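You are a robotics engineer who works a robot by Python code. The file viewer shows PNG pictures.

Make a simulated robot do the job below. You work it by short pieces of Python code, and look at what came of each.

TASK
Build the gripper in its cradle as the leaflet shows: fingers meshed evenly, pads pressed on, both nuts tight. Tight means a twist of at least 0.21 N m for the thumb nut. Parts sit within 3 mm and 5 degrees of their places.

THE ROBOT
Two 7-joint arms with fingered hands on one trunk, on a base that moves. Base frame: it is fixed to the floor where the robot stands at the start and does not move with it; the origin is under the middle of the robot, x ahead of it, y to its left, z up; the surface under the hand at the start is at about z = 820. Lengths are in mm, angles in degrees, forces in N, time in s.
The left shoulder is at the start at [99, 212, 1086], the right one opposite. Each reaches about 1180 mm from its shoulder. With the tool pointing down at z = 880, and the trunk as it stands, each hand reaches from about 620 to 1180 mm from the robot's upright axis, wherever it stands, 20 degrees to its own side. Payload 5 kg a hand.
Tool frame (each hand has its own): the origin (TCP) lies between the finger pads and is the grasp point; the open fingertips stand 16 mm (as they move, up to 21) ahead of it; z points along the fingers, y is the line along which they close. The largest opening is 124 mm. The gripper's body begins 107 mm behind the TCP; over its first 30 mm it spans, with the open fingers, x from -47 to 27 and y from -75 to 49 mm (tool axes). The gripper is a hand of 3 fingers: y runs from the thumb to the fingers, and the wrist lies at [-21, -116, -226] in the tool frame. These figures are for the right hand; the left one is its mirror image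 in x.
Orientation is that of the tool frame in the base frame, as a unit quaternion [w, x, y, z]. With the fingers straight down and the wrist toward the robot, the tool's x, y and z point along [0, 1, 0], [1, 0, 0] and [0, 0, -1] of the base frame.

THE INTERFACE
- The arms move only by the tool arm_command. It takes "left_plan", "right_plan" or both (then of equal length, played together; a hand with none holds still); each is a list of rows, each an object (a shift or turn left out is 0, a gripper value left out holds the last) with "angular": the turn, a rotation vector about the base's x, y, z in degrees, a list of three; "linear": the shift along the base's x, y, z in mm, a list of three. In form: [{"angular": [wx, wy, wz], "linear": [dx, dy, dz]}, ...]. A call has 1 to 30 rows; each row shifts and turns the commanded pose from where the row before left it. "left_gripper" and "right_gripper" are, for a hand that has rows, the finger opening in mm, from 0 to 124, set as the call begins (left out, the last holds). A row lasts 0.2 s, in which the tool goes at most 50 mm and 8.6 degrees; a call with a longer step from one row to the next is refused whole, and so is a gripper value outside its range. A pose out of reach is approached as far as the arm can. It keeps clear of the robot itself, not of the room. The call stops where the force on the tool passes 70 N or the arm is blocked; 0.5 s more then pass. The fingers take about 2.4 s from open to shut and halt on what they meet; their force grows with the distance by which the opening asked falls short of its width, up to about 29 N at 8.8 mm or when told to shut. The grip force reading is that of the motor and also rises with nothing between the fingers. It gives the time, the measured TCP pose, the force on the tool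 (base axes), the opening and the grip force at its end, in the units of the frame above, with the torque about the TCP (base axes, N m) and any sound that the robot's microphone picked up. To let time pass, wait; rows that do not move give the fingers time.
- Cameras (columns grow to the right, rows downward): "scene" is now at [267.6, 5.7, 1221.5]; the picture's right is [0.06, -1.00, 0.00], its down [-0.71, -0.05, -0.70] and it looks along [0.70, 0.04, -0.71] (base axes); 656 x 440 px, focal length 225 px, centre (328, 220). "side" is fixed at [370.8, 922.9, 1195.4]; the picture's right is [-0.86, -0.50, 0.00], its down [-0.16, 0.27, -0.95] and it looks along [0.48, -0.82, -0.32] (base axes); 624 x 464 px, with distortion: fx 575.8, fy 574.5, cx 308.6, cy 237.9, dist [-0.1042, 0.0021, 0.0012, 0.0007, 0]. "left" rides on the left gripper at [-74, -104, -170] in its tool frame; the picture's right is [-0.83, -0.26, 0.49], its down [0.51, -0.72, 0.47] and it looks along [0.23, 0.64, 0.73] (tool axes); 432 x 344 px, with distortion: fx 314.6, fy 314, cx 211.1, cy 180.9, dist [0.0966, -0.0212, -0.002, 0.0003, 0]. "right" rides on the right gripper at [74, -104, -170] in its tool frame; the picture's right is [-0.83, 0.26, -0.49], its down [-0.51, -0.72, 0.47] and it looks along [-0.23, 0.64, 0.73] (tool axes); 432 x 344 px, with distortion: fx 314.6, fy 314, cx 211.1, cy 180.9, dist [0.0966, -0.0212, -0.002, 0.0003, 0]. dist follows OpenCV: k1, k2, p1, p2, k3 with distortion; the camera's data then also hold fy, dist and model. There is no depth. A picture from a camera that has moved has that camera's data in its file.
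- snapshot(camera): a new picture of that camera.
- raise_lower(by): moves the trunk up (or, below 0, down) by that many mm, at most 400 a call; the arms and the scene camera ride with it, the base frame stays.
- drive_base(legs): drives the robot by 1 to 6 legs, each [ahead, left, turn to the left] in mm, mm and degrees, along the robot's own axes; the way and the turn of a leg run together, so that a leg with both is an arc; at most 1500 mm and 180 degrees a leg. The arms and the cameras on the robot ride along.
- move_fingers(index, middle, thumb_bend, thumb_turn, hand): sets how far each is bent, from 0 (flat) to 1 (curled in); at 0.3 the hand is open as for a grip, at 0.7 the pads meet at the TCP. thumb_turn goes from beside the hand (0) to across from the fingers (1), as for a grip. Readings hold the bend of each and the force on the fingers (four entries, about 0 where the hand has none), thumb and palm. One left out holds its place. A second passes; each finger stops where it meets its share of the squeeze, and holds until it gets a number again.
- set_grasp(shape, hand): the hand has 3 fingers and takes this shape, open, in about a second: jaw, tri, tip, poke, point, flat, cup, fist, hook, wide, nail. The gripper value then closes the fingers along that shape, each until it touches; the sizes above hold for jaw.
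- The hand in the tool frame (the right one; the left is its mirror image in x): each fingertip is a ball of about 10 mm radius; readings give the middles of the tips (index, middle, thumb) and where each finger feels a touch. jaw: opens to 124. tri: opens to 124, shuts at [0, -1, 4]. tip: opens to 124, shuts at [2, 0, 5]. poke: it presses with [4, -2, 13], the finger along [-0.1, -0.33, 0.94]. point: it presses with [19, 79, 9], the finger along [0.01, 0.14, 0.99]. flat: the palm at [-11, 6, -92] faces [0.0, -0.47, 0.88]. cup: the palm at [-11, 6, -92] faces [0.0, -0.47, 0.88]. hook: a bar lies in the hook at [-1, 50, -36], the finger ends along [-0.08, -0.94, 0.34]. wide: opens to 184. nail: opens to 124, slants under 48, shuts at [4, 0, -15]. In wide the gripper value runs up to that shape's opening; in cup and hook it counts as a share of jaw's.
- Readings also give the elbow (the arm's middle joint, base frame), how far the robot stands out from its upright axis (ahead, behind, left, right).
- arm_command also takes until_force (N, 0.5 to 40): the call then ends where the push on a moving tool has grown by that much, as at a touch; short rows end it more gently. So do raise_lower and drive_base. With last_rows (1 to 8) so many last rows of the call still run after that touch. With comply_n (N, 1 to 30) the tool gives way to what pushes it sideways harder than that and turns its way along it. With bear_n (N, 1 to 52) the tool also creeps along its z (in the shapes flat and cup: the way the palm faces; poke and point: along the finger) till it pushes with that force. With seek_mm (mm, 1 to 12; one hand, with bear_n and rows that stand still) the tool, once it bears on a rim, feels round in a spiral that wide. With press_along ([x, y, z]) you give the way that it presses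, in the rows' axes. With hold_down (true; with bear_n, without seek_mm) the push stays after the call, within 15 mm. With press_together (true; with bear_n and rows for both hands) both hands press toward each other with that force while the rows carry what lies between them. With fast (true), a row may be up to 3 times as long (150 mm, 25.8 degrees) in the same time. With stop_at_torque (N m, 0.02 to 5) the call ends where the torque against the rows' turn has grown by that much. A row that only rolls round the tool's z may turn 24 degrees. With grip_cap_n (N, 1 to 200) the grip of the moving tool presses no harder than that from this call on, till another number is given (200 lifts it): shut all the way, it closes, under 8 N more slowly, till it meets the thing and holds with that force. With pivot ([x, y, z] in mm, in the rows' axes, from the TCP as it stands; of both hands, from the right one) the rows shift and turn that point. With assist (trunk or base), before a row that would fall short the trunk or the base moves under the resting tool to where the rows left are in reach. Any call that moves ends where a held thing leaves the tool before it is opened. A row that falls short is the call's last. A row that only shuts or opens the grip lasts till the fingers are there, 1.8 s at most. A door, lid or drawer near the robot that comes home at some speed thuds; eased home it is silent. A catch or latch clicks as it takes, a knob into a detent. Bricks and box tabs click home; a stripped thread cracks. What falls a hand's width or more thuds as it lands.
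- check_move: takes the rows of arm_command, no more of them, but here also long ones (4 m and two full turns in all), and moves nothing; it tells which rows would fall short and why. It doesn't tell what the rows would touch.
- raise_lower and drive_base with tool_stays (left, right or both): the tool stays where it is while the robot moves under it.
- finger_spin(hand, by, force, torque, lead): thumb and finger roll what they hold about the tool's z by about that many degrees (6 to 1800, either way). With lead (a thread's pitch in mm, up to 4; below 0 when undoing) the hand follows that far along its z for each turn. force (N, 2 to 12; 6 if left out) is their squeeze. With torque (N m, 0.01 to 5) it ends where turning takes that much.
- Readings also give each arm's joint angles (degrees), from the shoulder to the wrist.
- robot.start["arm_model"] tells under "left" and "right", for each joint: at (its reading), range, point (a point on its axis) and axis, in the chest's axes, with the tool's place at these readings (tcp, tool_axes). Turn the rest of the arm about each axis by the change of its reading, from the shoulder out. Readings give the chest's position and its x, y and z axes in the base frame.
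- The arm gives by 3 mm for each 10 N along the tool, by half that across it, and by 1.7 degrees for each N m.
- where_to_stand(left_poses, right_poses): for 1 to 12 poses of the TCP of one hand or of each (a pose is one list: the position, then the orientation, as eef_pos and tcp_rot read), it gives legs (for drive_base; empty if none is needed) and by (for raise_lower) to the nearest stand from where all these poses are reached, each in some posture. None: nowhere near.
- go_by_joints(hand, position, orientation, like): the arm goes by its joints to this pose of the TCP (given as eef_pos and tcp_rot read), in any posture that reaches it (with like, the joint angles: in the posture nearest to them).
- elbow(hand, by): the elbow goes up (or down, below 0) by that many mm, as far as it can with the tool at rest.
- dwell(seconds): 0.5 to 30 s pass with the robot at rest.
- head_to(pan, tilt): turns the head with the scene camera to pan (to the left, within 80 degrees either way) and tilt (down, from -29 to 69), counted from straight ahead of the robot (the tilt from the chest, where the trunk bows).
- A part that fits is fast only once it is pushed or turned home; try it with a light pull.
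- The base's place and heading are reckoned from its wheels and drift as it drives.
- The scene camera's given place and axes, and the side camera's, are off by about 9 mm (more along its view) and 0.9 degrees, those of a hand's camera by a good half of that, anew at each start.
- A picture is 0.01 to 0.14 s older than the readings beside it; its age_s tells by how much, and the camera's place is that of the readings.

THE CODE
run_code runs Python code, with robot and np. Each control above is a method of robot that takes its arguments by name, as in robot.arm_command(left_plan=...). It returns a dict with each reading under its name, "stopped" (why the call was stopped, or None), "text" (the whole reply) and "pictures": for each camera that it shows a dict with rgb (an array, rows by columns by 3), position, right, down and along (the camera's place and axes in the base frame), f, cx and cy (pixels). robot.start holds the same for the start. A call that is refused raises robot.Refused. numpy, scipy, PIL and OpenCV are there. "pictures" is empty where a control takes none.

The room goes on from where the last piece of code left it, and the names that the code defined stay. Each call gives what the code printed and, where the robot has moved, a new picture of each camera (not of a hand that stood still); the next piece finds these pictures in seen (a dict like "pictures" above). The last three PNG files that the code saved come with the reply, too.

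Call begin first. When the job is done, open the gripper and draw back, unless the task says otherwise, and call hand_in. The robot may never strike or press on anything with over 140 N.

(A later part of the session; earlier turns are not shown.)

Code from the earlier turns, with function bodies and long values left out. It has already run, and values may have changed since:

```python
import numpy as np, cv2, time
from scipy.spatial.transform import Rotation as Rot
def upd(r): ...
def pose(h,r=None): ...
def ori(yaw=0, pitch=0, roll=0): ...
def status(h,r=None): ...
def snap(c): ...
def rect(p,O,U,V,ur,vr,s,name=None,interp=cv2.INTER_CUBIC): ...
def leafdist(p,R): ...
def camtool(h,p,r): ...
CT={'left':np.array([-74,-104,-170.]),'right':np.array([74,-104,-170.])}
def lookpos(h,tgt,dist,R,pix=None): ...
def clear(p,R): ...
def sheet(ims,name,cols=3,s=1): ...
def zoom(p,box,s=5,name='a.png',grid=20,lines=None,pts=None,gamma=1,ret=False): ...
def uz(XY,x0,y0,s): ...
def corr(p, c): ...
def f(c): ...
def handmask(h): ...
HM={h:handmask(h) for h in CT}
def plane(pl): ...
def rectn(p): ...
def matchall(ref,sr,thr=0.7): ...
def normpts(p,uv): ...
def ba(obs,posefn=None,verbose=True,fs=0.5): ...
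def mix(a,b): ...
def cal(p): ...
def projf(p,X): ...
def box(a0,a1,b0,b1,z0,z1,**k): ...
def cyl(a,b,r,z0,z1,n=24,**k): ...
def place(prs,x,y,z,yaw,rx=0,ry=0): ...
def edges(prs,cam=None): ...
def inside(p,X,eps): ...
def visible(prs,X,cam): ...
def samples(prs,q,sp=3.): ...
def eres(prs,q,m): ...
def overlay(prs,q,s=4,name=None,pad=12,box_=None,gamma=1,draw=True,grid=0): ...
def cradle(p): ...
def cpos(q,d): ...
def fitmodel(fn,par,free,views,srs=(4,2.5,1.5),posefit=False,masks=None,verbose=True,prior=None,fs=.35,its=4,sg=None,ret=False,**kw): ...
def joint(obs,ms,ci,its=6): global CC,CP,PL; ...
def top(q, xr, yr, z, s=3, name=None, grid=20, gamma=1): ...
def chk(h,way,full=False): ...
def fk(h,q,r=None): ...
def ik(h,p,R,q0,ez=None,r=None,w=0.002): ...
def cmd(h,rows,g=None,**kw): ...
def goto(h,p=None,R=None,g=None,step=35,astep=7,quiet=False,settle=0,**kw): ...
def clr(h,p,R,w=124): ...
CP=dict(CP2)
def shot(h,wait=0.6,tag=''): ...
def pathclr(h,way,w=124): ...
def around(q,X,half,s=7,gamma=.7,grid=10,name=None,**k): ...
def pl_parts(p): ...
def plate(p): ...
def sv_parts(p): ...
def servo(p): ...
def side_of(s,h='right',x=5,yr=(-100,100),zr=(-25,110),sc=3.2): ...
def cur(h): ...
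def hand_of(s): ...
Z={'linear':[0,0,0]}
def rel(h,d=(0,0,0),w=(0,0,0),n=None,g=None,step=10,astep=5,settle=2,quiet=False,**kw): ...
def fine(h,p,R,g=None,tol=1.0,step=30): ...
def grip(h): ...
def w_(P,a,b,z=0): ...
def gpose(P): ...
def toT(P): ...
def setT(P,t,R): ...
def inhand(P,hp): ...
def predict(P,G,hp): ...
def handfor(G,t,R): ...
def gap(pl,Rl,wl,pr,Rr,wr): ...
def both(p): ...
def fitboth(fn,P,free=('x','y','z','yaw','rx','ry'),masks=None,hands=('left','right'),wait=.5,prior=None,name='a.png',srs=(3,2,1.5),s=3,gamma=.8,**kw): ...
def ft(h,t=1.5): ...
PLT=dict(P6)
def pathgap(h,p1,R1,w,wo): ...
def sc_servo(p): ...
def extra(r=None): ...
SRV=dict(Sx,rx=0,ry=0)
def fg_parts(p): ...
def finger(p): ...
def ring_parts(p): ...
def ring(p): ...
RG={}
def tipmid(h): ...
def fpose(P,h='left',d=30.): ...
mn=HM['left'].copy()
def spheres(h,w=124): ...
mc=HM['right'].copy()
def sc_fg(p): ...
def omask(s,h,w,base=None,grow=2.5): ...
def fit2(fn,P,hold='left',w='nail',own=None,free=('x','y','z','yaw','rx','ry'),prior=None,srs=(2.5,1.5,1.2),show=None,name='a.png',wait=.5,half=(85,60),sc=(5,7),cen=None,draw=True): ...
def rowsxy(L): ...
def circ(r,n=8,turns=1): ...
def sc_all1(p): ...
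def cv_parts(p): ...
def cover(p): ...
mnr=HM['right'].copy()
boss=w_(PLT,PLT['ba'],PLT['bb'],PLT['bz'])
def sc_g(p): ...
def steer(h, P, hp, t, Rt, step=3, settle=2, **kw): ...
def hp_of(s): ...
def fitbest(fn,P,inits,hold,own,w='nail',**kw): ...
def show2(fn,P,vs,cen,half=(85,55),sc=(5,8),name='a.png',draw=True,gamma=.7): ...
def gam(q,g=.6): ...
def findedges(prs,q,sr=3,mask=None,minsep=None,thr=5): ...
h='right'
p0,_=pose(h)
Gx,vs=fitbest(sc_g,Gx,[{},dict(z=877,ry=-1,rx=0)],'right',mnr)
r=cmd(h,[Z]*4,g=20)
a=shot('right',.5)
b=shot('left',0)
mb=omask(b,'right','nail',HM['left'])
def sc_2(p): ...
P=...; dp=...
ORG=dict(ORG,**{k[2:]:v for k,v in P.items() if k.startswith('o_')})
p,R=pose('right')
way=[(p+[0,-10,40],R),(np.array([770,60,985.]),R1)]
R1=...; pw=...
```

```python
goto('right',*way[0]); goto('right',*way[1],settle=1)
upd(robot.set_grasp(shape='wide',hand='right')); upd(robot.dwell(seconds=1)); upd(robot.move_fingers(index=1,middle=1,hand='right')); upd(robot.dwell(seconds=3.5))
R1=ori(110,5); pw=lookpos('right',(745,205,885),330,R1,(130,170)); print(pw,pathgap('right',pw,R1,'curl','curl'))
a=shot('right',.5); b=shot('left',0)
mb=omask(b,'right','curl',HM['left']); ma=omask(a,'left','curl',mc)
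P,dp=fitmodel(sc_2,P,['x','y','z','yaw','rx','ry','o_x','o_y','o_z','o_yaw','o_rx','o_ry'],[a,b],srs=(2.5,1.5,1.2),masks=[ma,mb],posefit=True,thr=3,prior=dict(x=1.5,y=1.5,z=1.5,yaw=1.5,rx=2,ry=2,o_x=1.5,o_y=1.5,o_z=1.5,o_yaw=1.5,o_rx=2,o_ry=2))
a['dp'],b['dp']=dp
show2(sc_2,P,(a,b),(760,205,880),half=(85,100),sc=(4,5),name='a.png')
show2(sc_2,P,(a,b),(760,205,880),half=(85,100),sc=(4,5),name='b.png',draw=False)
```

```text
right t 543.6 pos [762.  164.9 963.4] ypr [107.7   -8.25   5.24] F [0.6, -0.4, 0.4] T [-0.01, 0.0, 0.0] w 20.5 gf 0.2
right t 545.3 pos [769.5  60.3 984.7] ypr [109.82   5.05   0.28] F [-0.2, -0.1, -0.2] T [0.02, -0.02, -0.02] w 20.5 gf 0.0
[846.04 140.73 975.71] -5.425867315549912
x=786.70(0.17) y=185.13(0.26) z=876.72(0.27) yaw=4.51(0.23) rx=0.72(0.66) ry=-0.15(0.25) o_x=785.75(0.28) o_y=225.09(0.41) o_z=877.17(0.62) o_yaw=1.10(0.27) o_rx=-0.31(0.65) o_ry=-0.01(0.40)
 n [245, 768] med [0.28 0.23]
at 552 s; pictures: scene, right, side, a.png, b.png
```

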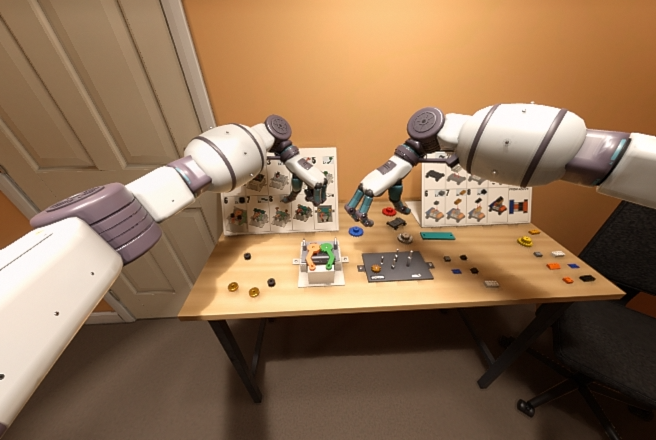

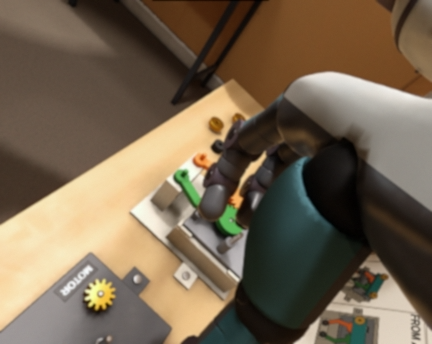

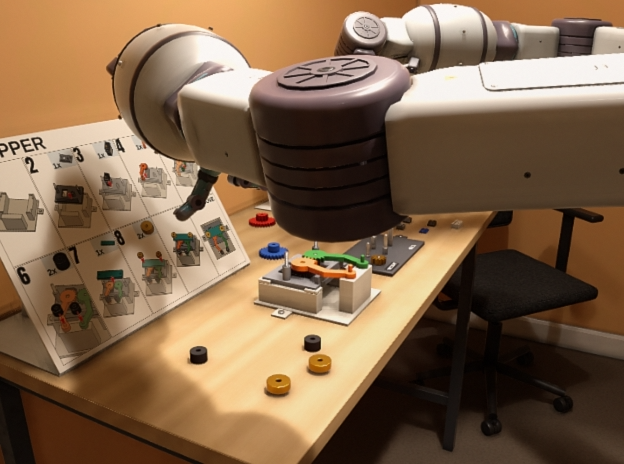

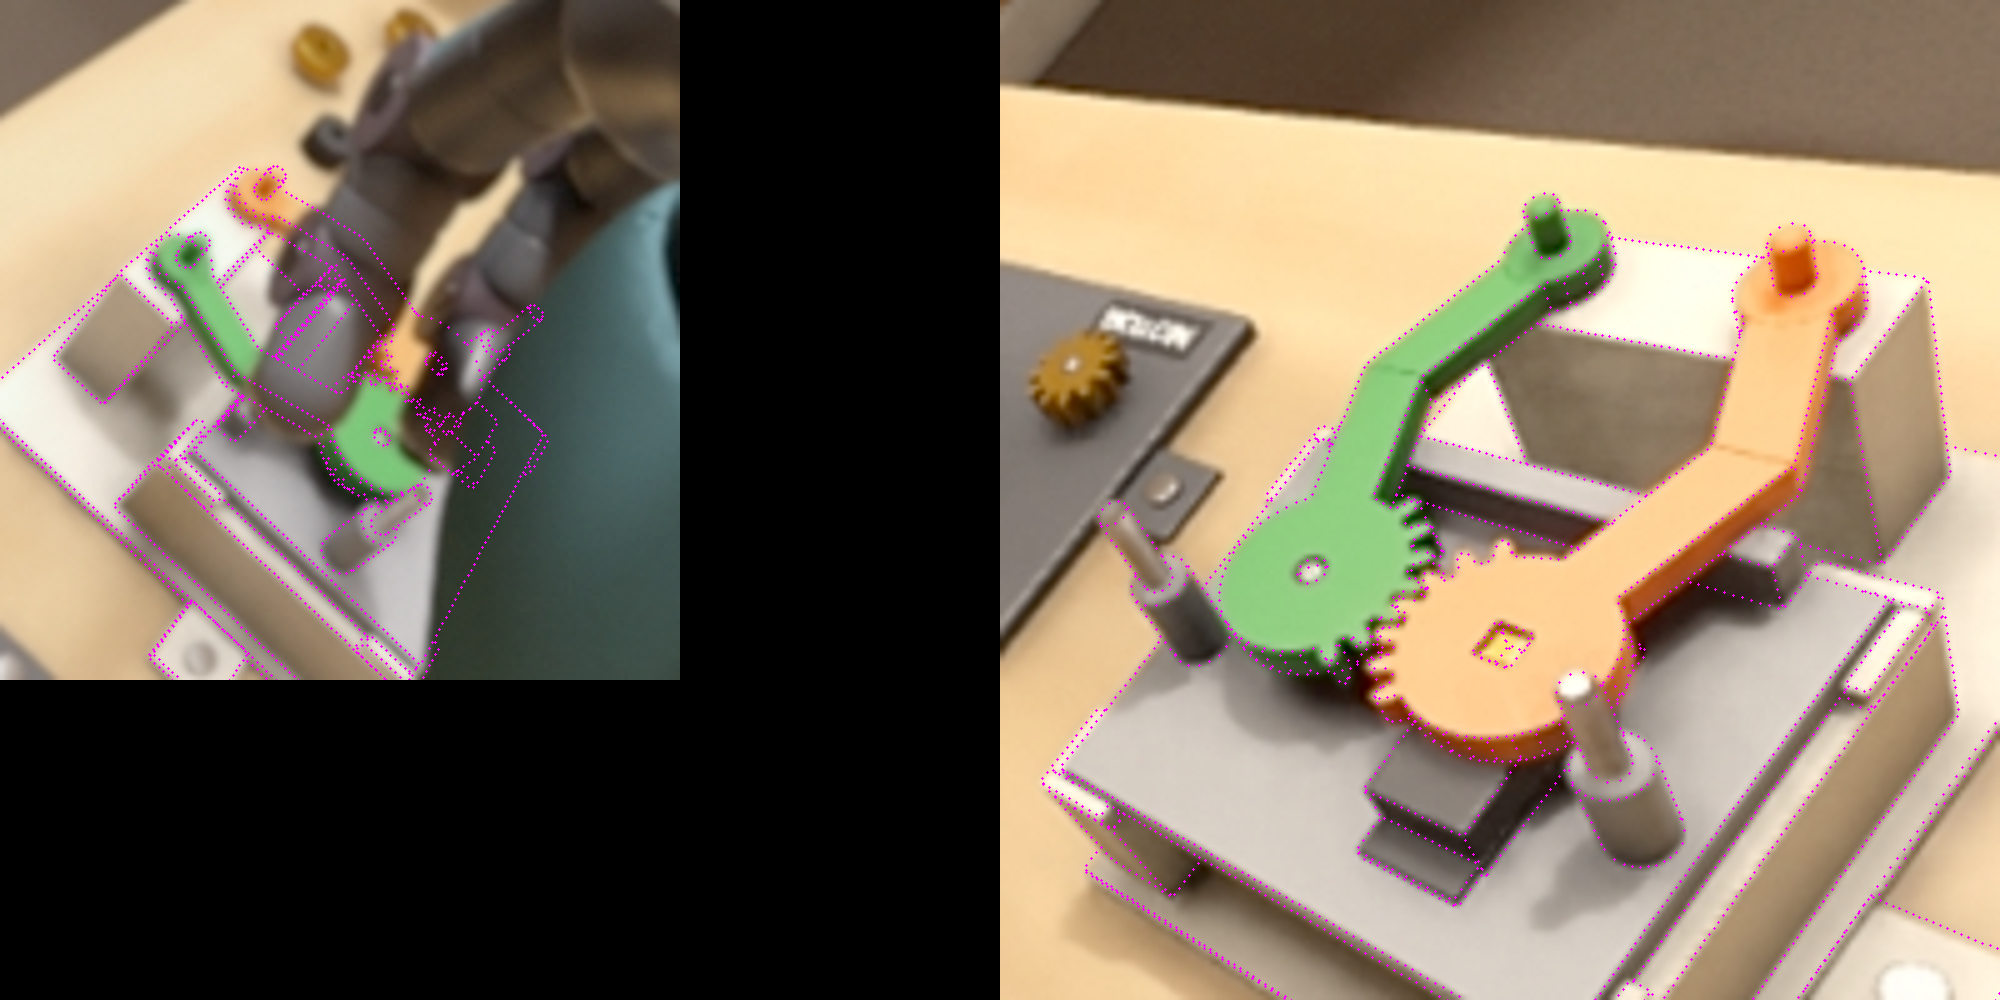

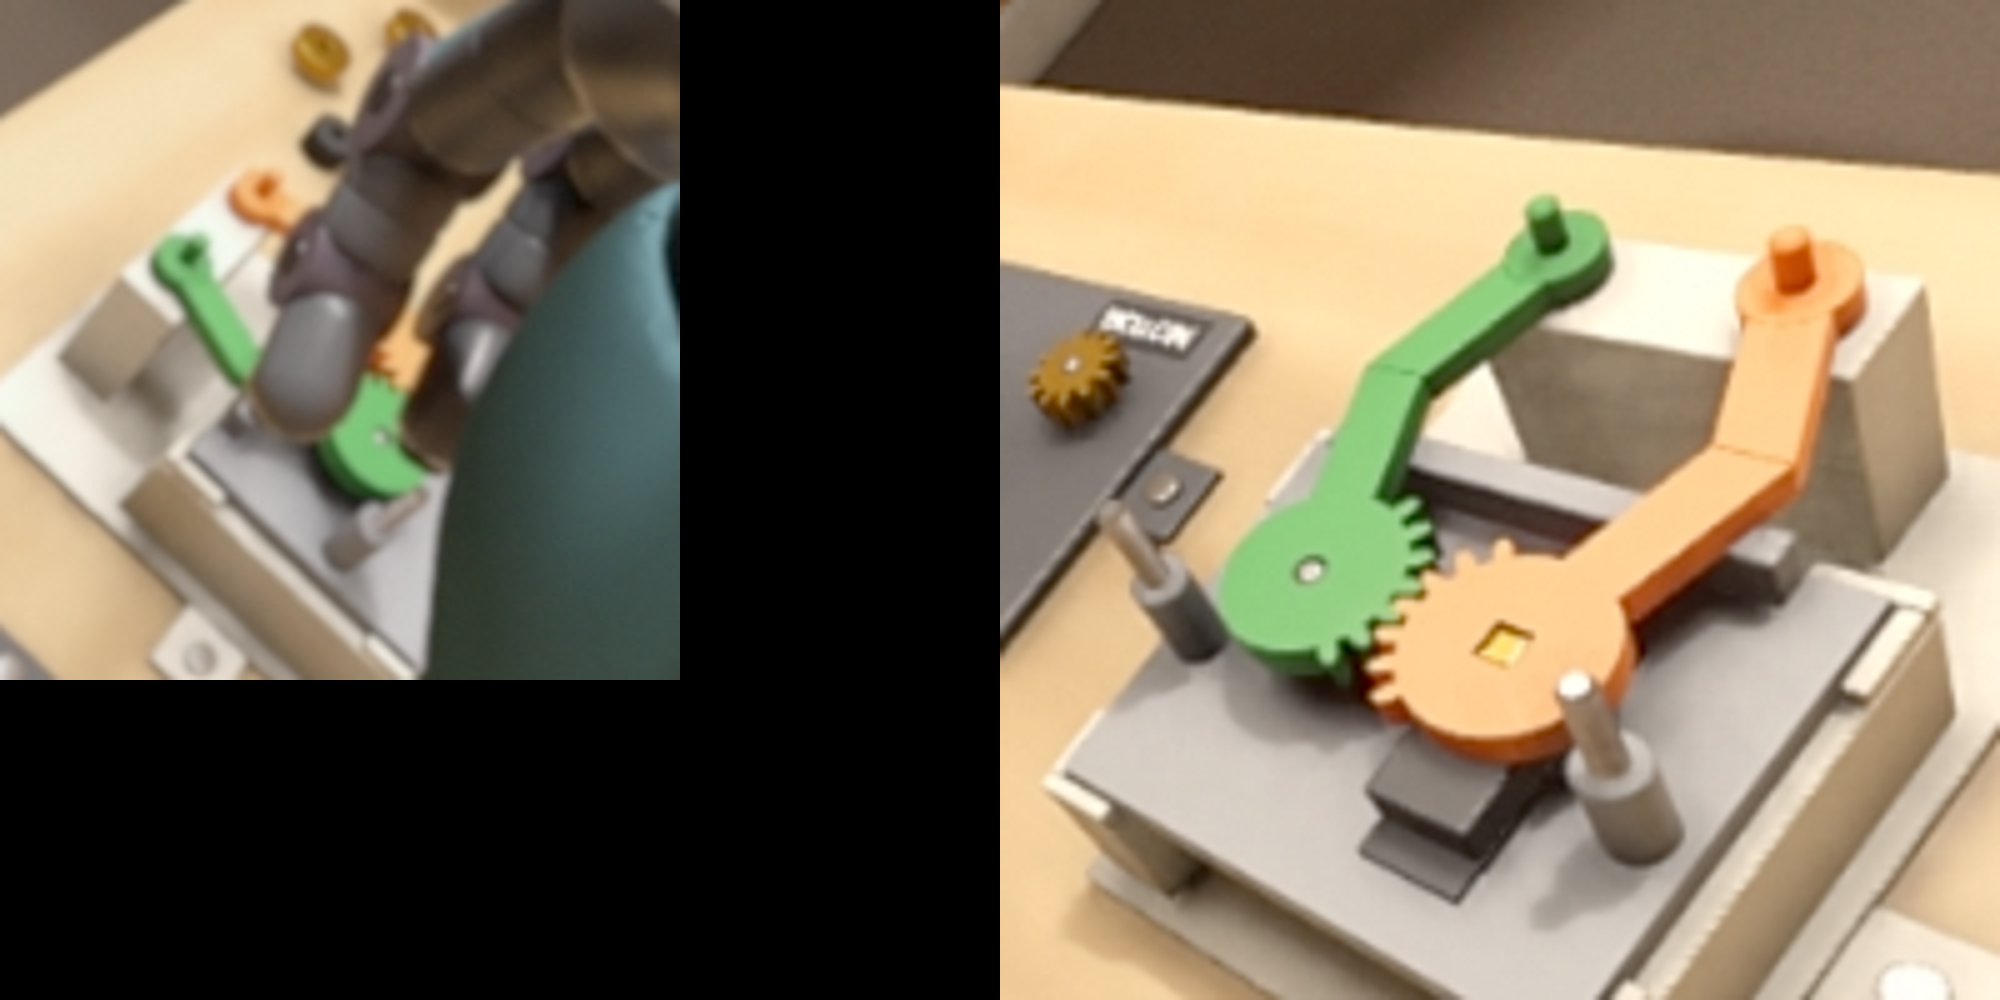

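```python
ORG=dict(ORG,**{k[2:]:v for k,v in P.items() if k.startswith('o_')}); GRN={k:v for k,v in P.items() if not k.startswith('o_')}
h='left'
way=[(np.array([840,330,975.]),ori(-90,3)),(np.array([760,400,980.]),ori(-40)),(np.array([760,400,940.]),ori(-10))]
pathclr(h,way,'curl'); chk(h,way+[(np.array([702,336,816.]),ori(0)),(np.array([702,336,930.]),ori(0)),(np.array([708,176,930.]),ori(0)),(np.array([708,176,880.]),ori(0))])
for p,R in way: goto(h,p,R)
upd(robot.set_grasp(shape='nail',hand='left')); cmd(h,[Z]*12,g=34); grip(h); print(tipmid(h))
s1=shot(h,1.0)
```

```text
[840. 330. 975.] {'leaf': 58, 'leaf2': 367, 'wall': 112, 'zmin': 950}
[760. 400. 980.] {'leaf': 142, 'leaf2': 481, 'wall': 211, 'zmin': 978}
[760. 400. 940.] {'leaf': 175, 'leaf2': 575, 'wall': 317, 'zmin': 949}
left every row is in reach
left t 553.8 pos [840.5 330.8 975.7] ypr [-89.89   2.98   0.23] F [0.7, -0.2, 0.6] T [-0.01, -0.01, -0.03] w 94.3 gf 0.1
left t 555.9 pos [759.6 400.6 978.7] ypr [-40.05   0.15   0.06] F [-0.7, -0.5, 0.0] T [-0.02, -0.01, 0.01] w 94.3 gf 0.0
left t 557.4 pos [759.9 401.3 941.2] ypr [-10.14  -0.19  -0.59] F [0.1, -0.3, -0.7] T [0.0, -0.02, 0.02] w 94.3 gf 0.1
left w 34.0 gf 0.0 ff [0.1, 0.0, 0.0, 0.0, 0.0, 0.1] tips [[-4.2, 27.1, -15.2], [13.9, -3.2, -57.4], [-3.2, -27.9, -15.7]] []
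[ -3.7   -0.4  -15.45]
at 564 s; pictures: scene, right, left, side
```

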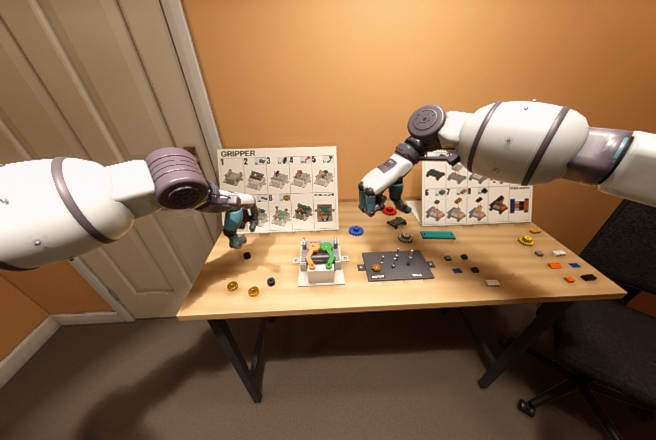

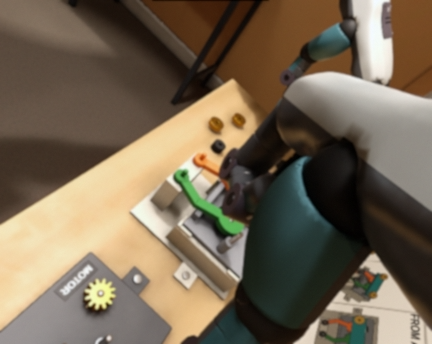

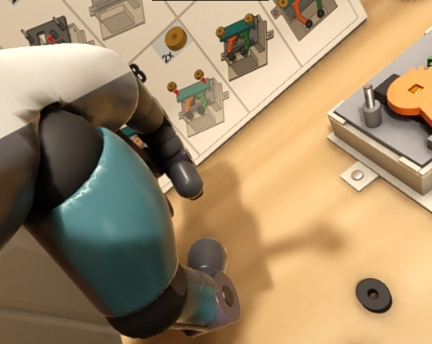

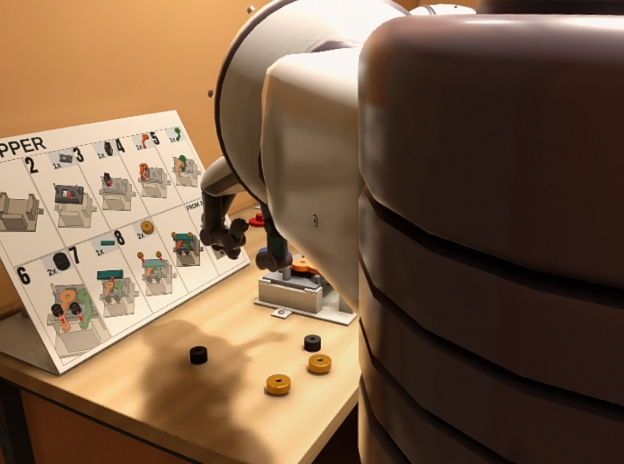

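```python
goto(h,np.array([720,370,900.]),ori(0),settle=1); s2=shot(h,.7)
goto(h,np.array([702,344,850.]),ori(0),settle=1); s3=shot(h,.7)
Pd,dp=fitmodel(ring,dict(RG['pad2'],z=820.5),['x','y','z'],[s1,s2,s3],srs=(5,2.5,1.5),masks=[mn]*3,thr=4)
ims=[]
for q in (s1,s2,s3):
    u=projf(cal(q),np.array([Pd['x'],Pd['y'],Pd['z']+7])); ims.append(overlay(ring(Pd),cal(q),8,gamma=.55,box_=(u[0]-38,u[1]-38,u[0]+38,u[1]+38)))
sheet(ims,'a.png',3); print(tipmid(h))
```

```text
left t 564.9 pos [720.8 369.8 900.3] ypr [ 0.32  0.32 -0.  ] F [-0.3, 0.3, 0.8] T [0.01, 0.01, 0.0] w 34.0 gf 0.0
left t 566.4 pos [700.1 343.  849.7] ypr [-0.32 -0.08  0.08] F [-0.1, -0.3, -0.5] T [-0.01, 0.05, 0.01] w 34.0 gf 0.0
x=701.43(0.25) y=342.61(0.12) z=821.86(1.09)
 n [37, 44, 16] med [0.08 0.75 1.2 ]
[ -3.7   -0.4  -15.45]
at 567 s; pictures: scene, left, side, a.png
```

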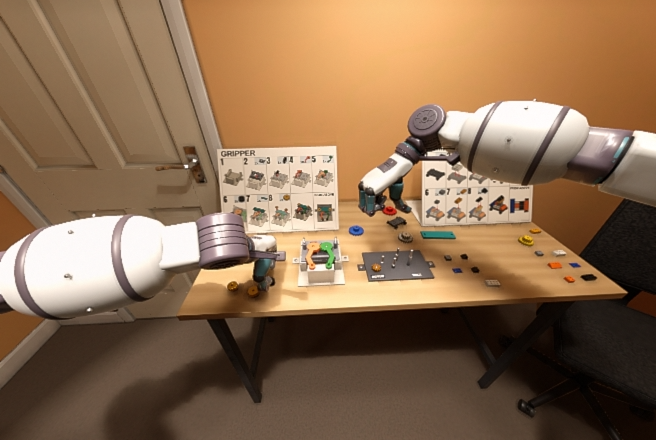

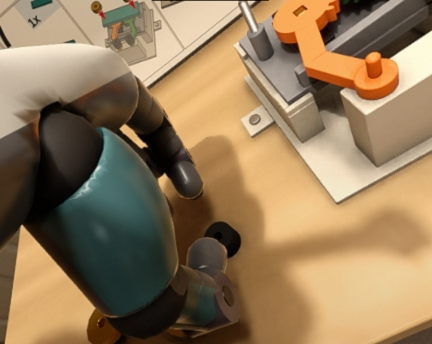

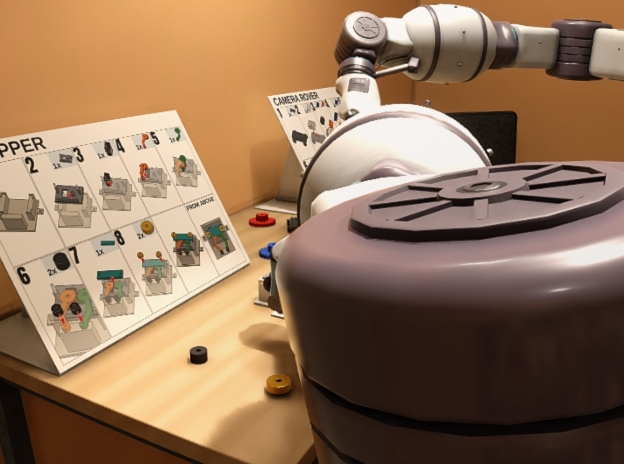

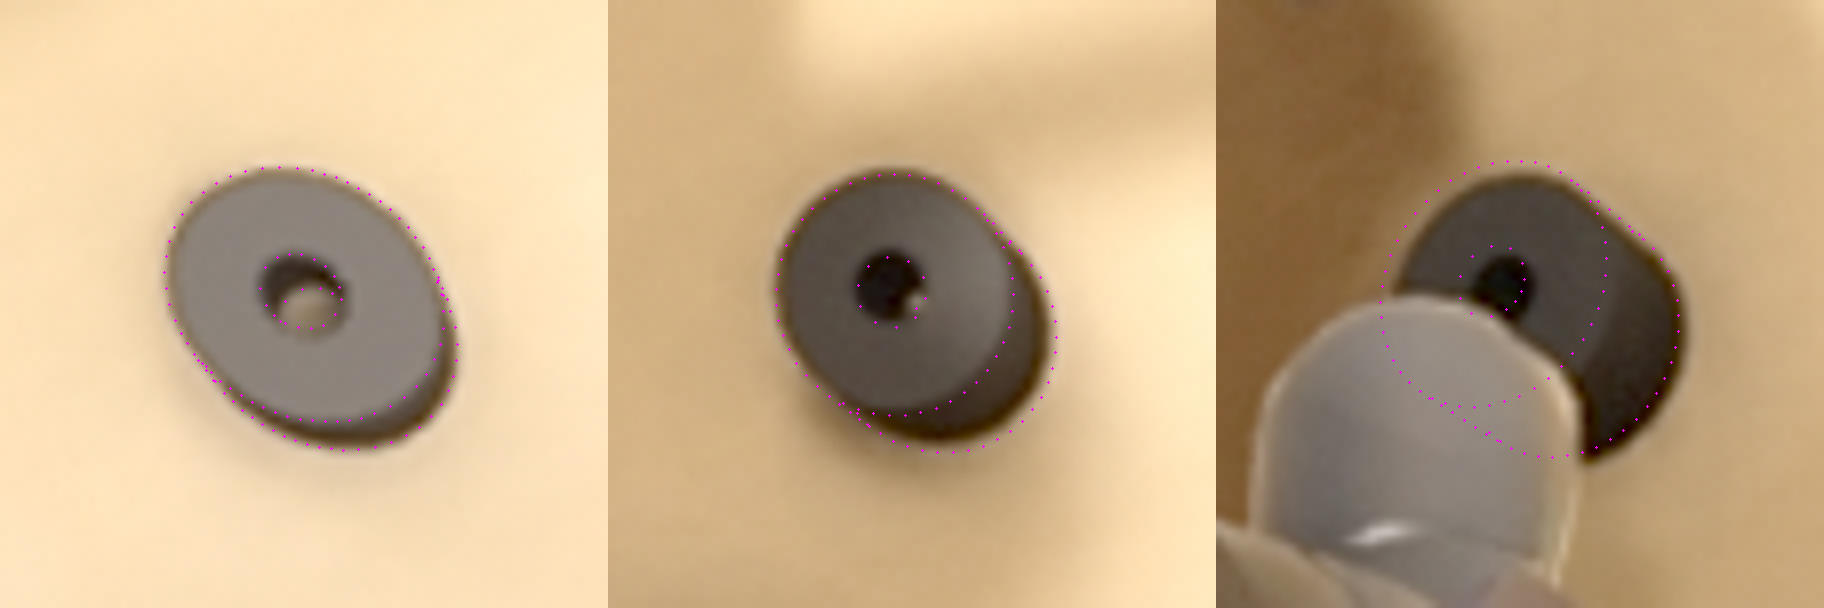

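```python
R0=ori(0); tm=tipmid(h); tgt=np.array([701.2,342.3,0])-R0.apply([tm[0],tm[1],0]); print(tgt)
fine(h,np.array([tgt[0],tgt[1],836.]),R0,step=10)
goto(h,np.array([tgt[0],tgt[1],821.]),R0,step=4,settle=2,until_force=5)
s4=shot(h,.5); grip(h)
Pd2,dp=fitmodel(ring,dict(Pd,z=821),['x','y'],[s4],srs=(4,2.5,1.5),masks=[mn],thr=4)
p,R=pose(h); print(R.inv().apply(np.array([Pd2['x'],Pd2['y'],Pd2['z']])-p))
u=projf(cal(s4),np.array([Pd['x'],Pd['y'],Pd['z']+7])); sheet([overlay(ring(Pd2),cal(s4),7,gamma=.55,box_=(u[0]-60,u[1]-60,u[0]+60,u[1]+60))],'a.png',1)
```

```text
[701.6 346.    0. ]
left t 569.6 pos [701.9 345.5 835.2] ypr [ 0.16 -0.    0.  ] F [-0.5, 0.0, 0.3] T [0.02, -0.02, 0.03] w 34.0 gf 0.1
left t 571.0 pos [700.5 346.9 820.4] ypr [ 0.16 -0.08 -0.08] F [-1.1, 0.5, -0.7] T [-0.01, -0.02, 0.0] w 34.0 gf 0.0
left w 34.0 gf 0.0 ff [0.0, 0.0, 0.0, 0.0, 0.0, 0.0] tips [[-4.2, 27.1, -15.2], [13.9, -3.2, -57.4], [-3.2, -27.9, -15.7]] []
x=700.50(0.38) y=342.61(0.19)
 n [12] med [0.14]
[-4.19 -0.01 -0.4 ]
at 572 s; pictures: scene, left, side, a.png
```

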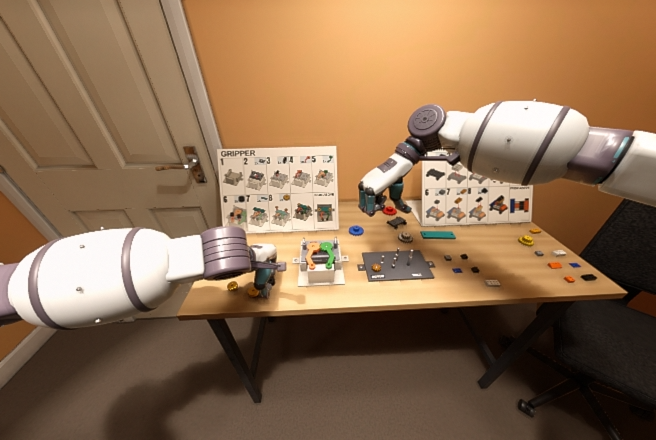

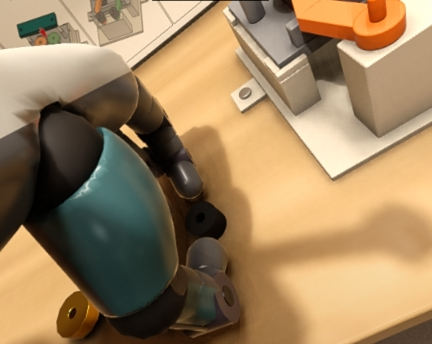

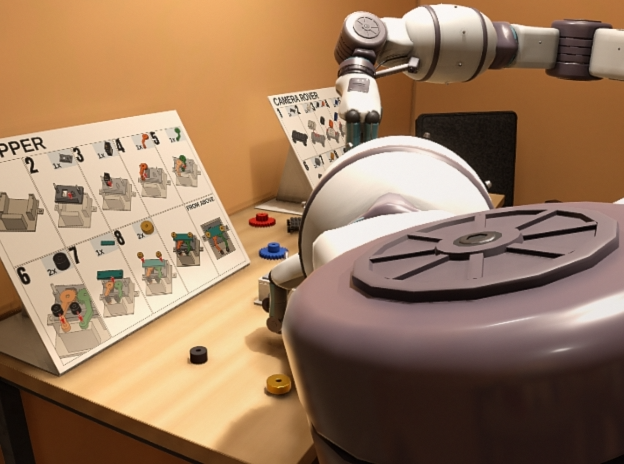

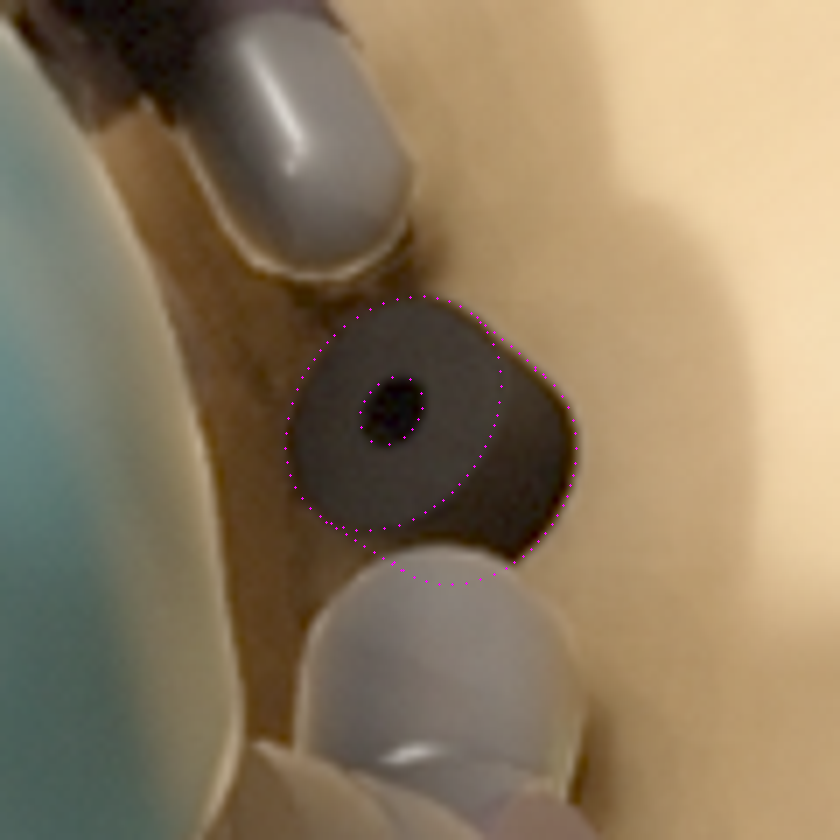

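```python
cmd(h,[Z]*8,bear_n=3); status(h); grip(h)
cmd(h,[Z]*10,g=0,grip_cap_n=6,bear_n=2); status(h); grip(h)
cmd(h,[Z]*4,g=0,grip_cap_n=10); status(h); grip(h)
rel(h,(0,0,24),step=6); grip(h)
s5=shot(h,.5); p,R=pose(h)
Ph,dp=fitmodel(ring,dict(Pd2,z=p[2]+4.5,rx=0,ry=0),['x','y','z','rx','ry'],[s5],srs=(4,2.5,1.5),masks=[mn],thr=3,prior=dict(x=1,y=1,z=1,rx=3,ry=3))
print(R.inv().apply(np.array([Ph['x'],Ph['y'],Ph['z']])-p))
u=projf(cal(s5),np.array([Ph['x'],Ph['y'],Ph['z']+7])); sheet([overlay(ring(Ph),cal(s5),7,gamma=.55,box_=(u[0]-60,u[1]-60,u[0]+60,u[1]+60))],'a.png',1)
```

```text
left t 573.3 pos [701.5 346.2 815.6] ypr [ 0.16  0.16 -0.  ] F [-0.2, -0.1, 4.1] T [-0.05, -0.07, 0.03] w 34.3 gf 0.1
left w 34.3 gf 0.1 ff [3.7, 0.0, 0.0, 0.0, 0.1, 0.0] tips [[-4.2, 27.1, -15.2], [13.9, -3.2, -57.4], [-3.2, -27.9, -15.7]] ['left_touch: [[-9.6, 20.7, -5.6], -, -]']
left t 576.2 pos [699.9 345.7 815.6] ypr [-0.16 -0.24 -0.08] F [-0.3, 1.4, 2.9] T [-0.01, -0.04, 0.01] w 15.3 gf 6.4
left w 15.3 gf 6.4 ff [7.3, 0.0, 0.1, 0.1, 5.3, 0.0] tips [[-5.9, 15.7, -15.5], [13.4, -1.2, -71.2], [-3.8, -21.3, -17.6]] ['left_touch: [[-5.9, 9.8, -10.4], -, [-5.0, -12.0, -16.7]]']
left t 577.1 pos [699.9 345.6 815.6] ypr [-0.16 -0.08 -0.08] F [1.6, 0.4, 3.0] T [-0.01, -0.01, 0.02] w 14.7 gf 10.0
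left w 14.7 gf 10.0 ff [10.5, 0.0, 0.0, 0.0, 8.7, 0.0] tips [[-5.9, 15.7, -15.5], [13.4, -1.2, -71.2], [-3.7, -20.3, -17.0]] ['left_touch: [[-5.5, 8.2, -10.6], -, [-5.2, -12.0, -15.1]]']
left t 578.4 pos [700.7 346.  839.3] ypr [-0.32 -0.24 -0.08] F [-0.4, 0.1, 0.3] T [0.0, -0.03, -0.03] w 14.3 gf 9.4
left w 14.3 gf 9.4 ff [8.3, 0.0, 0.0, 0.1, 8.4, 0.0] tips [[-5.3, 16.0, -14.4], [13.4, -1.2, -71.2], [-3.5, -20.1, -17.7]] ['left_touch: [[-3.9, 9.2, -12.5], -, [-5.1, -11.8, -16.2]]']
x=700.42(0.64) y=342.28(0.34) z=843.59(0.84) rx=-0.95(1.42) ry=0.43(2.43)
 n [10] med [0.18]
[-3.73 -0.28 -4.39]
at 579 s; pictures: scene, left, side, a.png
```

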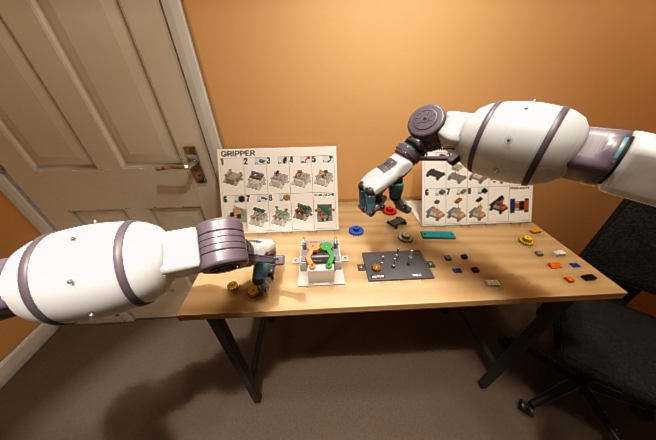

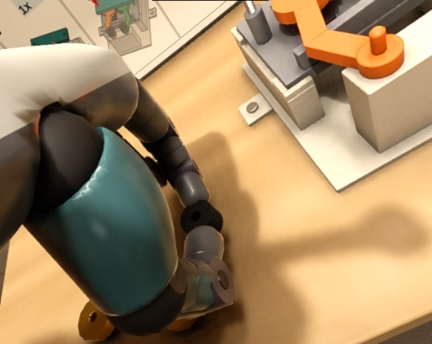

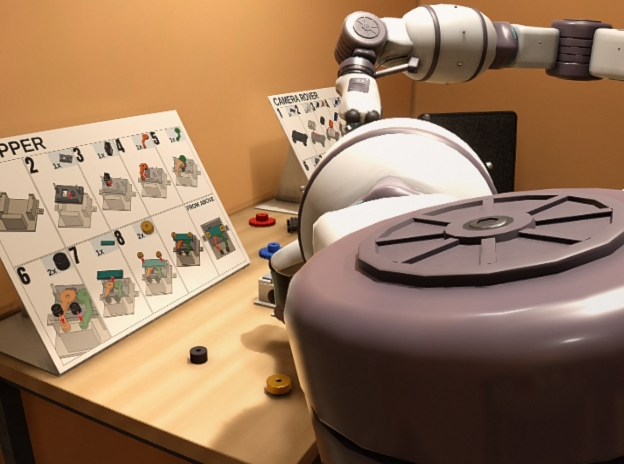

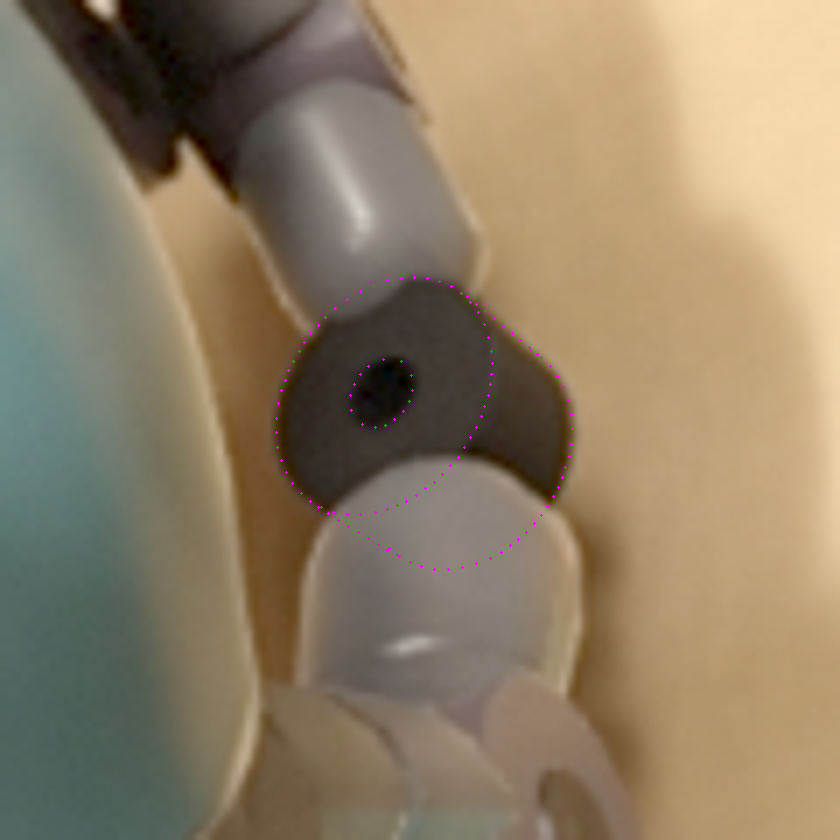

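```python
hp=hp_of(s5); Gp=inhand(Ph,hp); print(Gp[0])
def pinof(F): return np.array(w_(F,-F['L'],0,F['pz']))
print(pinof(GRN),pinof(ORG))
best=[]
for yaw in (90,100,110,120):
  for pit in (5,20,30):
    for d in (300,330):
        R1=ori(yaw,pit); pw=lookpos('right',(712,195,885),d,R1,(115,165))
        g_=min(gap(np.array([709,y_,z_]),ori(0),'nail',pw,R1,'curl') for y_ in (183,228) for z_ in (880,930))
        print(yaw,pit,d,pw.round(),round(g_),clr('right',pw,R1,'curl'),(pw+R1.apply(CT['right'])).round())
```

```text
Traceback (most recent call last):
  File "code102", line 1, in <module>
    hp=hp_of(s5); Gp=inhand(Ph,hp); print(Gp[0])
                     ~~~~~~^^^^^^^
  File "code46", line 7, in inhand
    t,R=toT(P); return hp[1].inv().apply(t-hp[0]),hp[1].inv()*R
        ~~~^^^
  File "code46", line 3, in toT
    return np.array([P['x'],P['y'],P['z']]),Rot.from_euler('ZYX',[P['yaw'],P.get('ry',0),P.get('rx',0)],degrees=True)
                                                                  ~^^^^^^^
KeyError: 'yaw'
at 579 s; pictures: none, as the robot has not moved
```

```python
Ph['yaw']=0.
hp=hp_of(s5); Gp=inhand(Ph,hp); print(Gp[0])
def pinof(F): return np.array(w_(F,-F['L'],0,F['pz']))
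print(pinof(GRN),pinof(ORG))
for yaw in (90,100,110,120):
  for pit in (5,20,30):
    for d in (300,330):
        R1=ori(yaw,pit); pw=lookpos('right',(712,195,885),d,R1,(115,165))
        g_=min(gap(np.array([709,y_,z_]),ori(0),'nail',pw,R1,'curl') for y_ in (183,228) for z_ in (880,930))
        print(yaw,pit,d,pw.round(),round(g_),clr('right',pw,R1,'curl'),(pw+R1.apply(CT['right'])).round())
```

```text
[-3.71 -0.39 -4.37]
[708.91 178.77 894.1 ] [707.76 223.69 894.73]
90 5 300 [799. 122. 954.] 11 {'leaf': 175, 'leaf2': 264, 'wall': 276, 'zmin': 954} [ 725.    3. 1115.]
90 5 330 [800. 103. 978.] 33 {'leaf': 186, 'leaf2': 262, 'wall': 275, 'zmin': 977} [ 727.  -16. 1138.]
90 20 300 [799. 106. 933.] 30 {'leaf': 169, 'leaf2': 210, 'wall': 279, 'zmin': 906} [ 725.  -50. 1058.]
90 20 330 [800.  82. 950.] 56 {'leaf': 180, 'leaf2': 211, 'wall': 279, 'zmin': 923} [ 727.  -74. 1075.]
90 30 300 [799.  99. 917.] 44 {'leaf': 164, 'leaf2': 177, 'wall': 281, 'zmin': 872} [ 725.  -76. 1012.]
90 30 330 [800.  72. 930.] 70 {'leaf': 176, 'leaf2': 178, 'wall': 281, 'zmin': 885} [ 727. -103. 1025.]
100 5 300 [810. 138. 954.] 8 {'leaf': 168, 'leaf2': 249, 'wall': 240, 'zmin': 954} [ 759.    8. 1115.]
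100 5 330 [815. 119. 978.] 33 {'leaf': 177, 'leaf2': 245, 'wall': 236, 'zmin': 977} [ 763.  -10. 1138.]
100 20 300 [813. 123. 933.] 23 {'leaf': 158, 'leaf2': 181, 'wall': 232, 'zmin': 906} [ 768.  -44. 1058.]
100 20 330 [818.  99. 950.] 48 {'leaf': 164, 'leaf2': 175, 'wall': 227, 'zmin': 923} [ 773.  -68. 1075.]
100 30 300 [814. 116. 917.] 37 {'leaf': 150, 'leaf2': 140, 'wall': 227, 'zmin': 872} [ 772.  -70. 1012.]
100 30 330 [820.  89. 930.] 62 {'leaf': 156, 'leaf2': 133, 'wall': 223, 'zmin': 885} [ 778.  -96. 1025.]
110 5 300 [818. 156. 954.] 8 {'leaf': 159, 'leaf2': 244, 'wall': 208, 'zmin': 954} [ 790.   19. 1115.]
110 5 330 [826. 138. 978.] 31 {'leaf': 170, 'leaf2': 236, 'wall': 201, 'zmin': 977} [ 798.    2. 1138.]
110 20 300 [824. 141. 933.] 19 {'leaf': 143, 'leaf2': 166, 'wall': 189, 'zmin': 906} [ 808.  -31. 1058.]
110 20 330 [833. 119. 950.] 43 {'leaf': 152, 'leaf2': 153, 'wall': 180, 'zmin': 923} [ 818.  -53. 1075.]
110 30 300 [826. 135. 917.] 32 {'leaf': 131, 'leaf2': 118, 'wall': 179, 'zmin': 872} [ 817.  -55. 1012.]
110 30 330 [837. 110. 930.] 56 {'leaf': 139, 'leaf2': 103, 'wall': 169, 'zmin': 885} [ 828.  -80. 1025.]
120 5 300 [824. 175. 954.] 12 {'leaf': 130, 'leaf2': 250, 'wall': 182, 'zmin': 954} [ 820.   35. 1115.]
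120 5 330 [834. 159. 978.] 31 {'leaf': 140, 'leaf2': 240, 'wall': 172, 'zmin': 977} [ 830.   20. 1138.]
120 20 300 [831. 162. 933.] 18 {'leaf': 109, 'leaf2': 168, 'wall': 151, 'zmin': 906} [ 846.  -10. 1058.]
120 20 330 [845. 141. 950.] 40 {'leaf': 121, 'leaf2': 150, 'wall': 139, 'zmin': 923} [ 860.  -31. 1075.]
120 30 300 [835. 156. 917.] 29 {'leaf': 96, 'leaf2': 120, 'wall': 136, 'zmin': 872} [ 859.  -33. 1012.]
120 30 330 [850. 133. 930.] 52 {'leaf': 109, 'leaf2': 98, 'wall': 122, 'zmin': 885} [ 874.  -56. 1025.]
at 579 s; pictures: none, as the robot has not moved
```

```python
RW=ori(100,20); PW=np.array([814,119,940.])
chk('right',[(PW+[0,-20,30],RW),(PW,RW)])
goto('right',PW+[0,-20,30],RW); goto('right',PW,RW,settle=1)
h='left'
goto(h,np.array([705,335,935.]),ori(0),step=20)
pg=pinof(GRN); ph,Rh=handfor(Gp,pg+[0,0,7],Rot.identity()); print(ph)
Rh=ori(0); ph=pg+[0,0,7]-Rh.apply(Gp[0])
print(pathgap(h,ph+[0,0,25],Rh,'nail','curl'))
goto(h,ph+[0,0,30],Rh,step=20); goto(h,ph,Rh,step=8,settle=2,until_force=5); grip(h)
def sc_all(): return cradle(CP)+plate(PLT)+servo(SRV)+finger(ORG)+finger(GRN)
def sc_p(p): return sc_all()+ring(p)
a=shot('left',.5); b=shot('right',0); mb=omask(b,'left','nail',mc)
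Ph=predict(Ph,Gp,hp_of(a)); Ph['yaw']=0.; print({k:round(float(v),2) for k,v in Ph.items()})
Ph,dp=fitmodel(sc_p,Ph,['x','y','z','rx','ry'],[a,b],srs=(3,2,1.2),masks=[mn,mb],posefit=True,thr=3,prior=dict(x=1.5,y=1.5,z=1.5,rx=3,ry=3)); a['dp'],b['dp']=dp
show2(sc_p,Ph,(a,b),pg,half=(60,60),sc=(7,7),name='a.png'); show2(sc_p,Ph,(a,b),pg,half=(60,60),sc=(7,7),name='b.png',draw=False)
```

```text
right every row is in reach
right t 580.1 pos [813.4  98.4 969.8] ypr [100.06  19.76  -0.24] F [-0.1, 0.3, 0.0] T [-0.03, -0.03, -0.02] w 94.2 gf 0.0
right t 581.1 pos [813.9 118.9 939.9] ypr [100.05  20.1   -0.15] F [0.0, -0.5, 0.1] T [0.02, 0.0, -0.03] w 94.2 gf 0.1
left t 582.7 pos [706.4 335.1 935.7] ypr [ 0.32 -0.16  0.  ] F [-0.5, 0.2, 0.5] T [0.0, -0.02, 0.01] w 14.3 gf 9.7
[709.34 182.54 896.79]
29.00127406193465
left t 584.7 pos [709.7 181.5 923.8] ypr [-0.16  0.08  0.08] F [0.5, -0.2, -0.1] T [0.03, -0.01, -0.01] w 14.3 gf 9.3
left t 586.3 pos [707.8 183.3 897.3] ypr [-0.16 -0.    0.  ] F [0.1, -0.8, -0.8] T [0.02, 0.0, 0.0] w 14.3 gf 10.2
left w 14.3 gf 10.2 ff [8.4, 0.0, 0.0, 0.0, 8.2, 0.0] tips [[-5.3, 16.0, -14.4], [13.4, -1.2, -71.2], [-3.5, -20.1, -17.7]] ['left_touch: [[-3.7, 8.5, -12.7], -, [-4.8, -10.6, -15.7]]']
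{'x': 707.74, 'y': 179.77, 'z': 902.49, 'r': 10.85, 'h': 13.94, 'hr': 3.2, 'rx': -0.85, 'ry': 0.11, 'yaw': 0.0}
x=706.88(0.47) y=179.24(0.30) z=902.93(0.50) rx=0.40(1.23) ry=-0.43(2.12)
 n [326, 508] med [0.22 0.38]
at 587 s; pictures: scene, right, left, side, a.png, b.png
```

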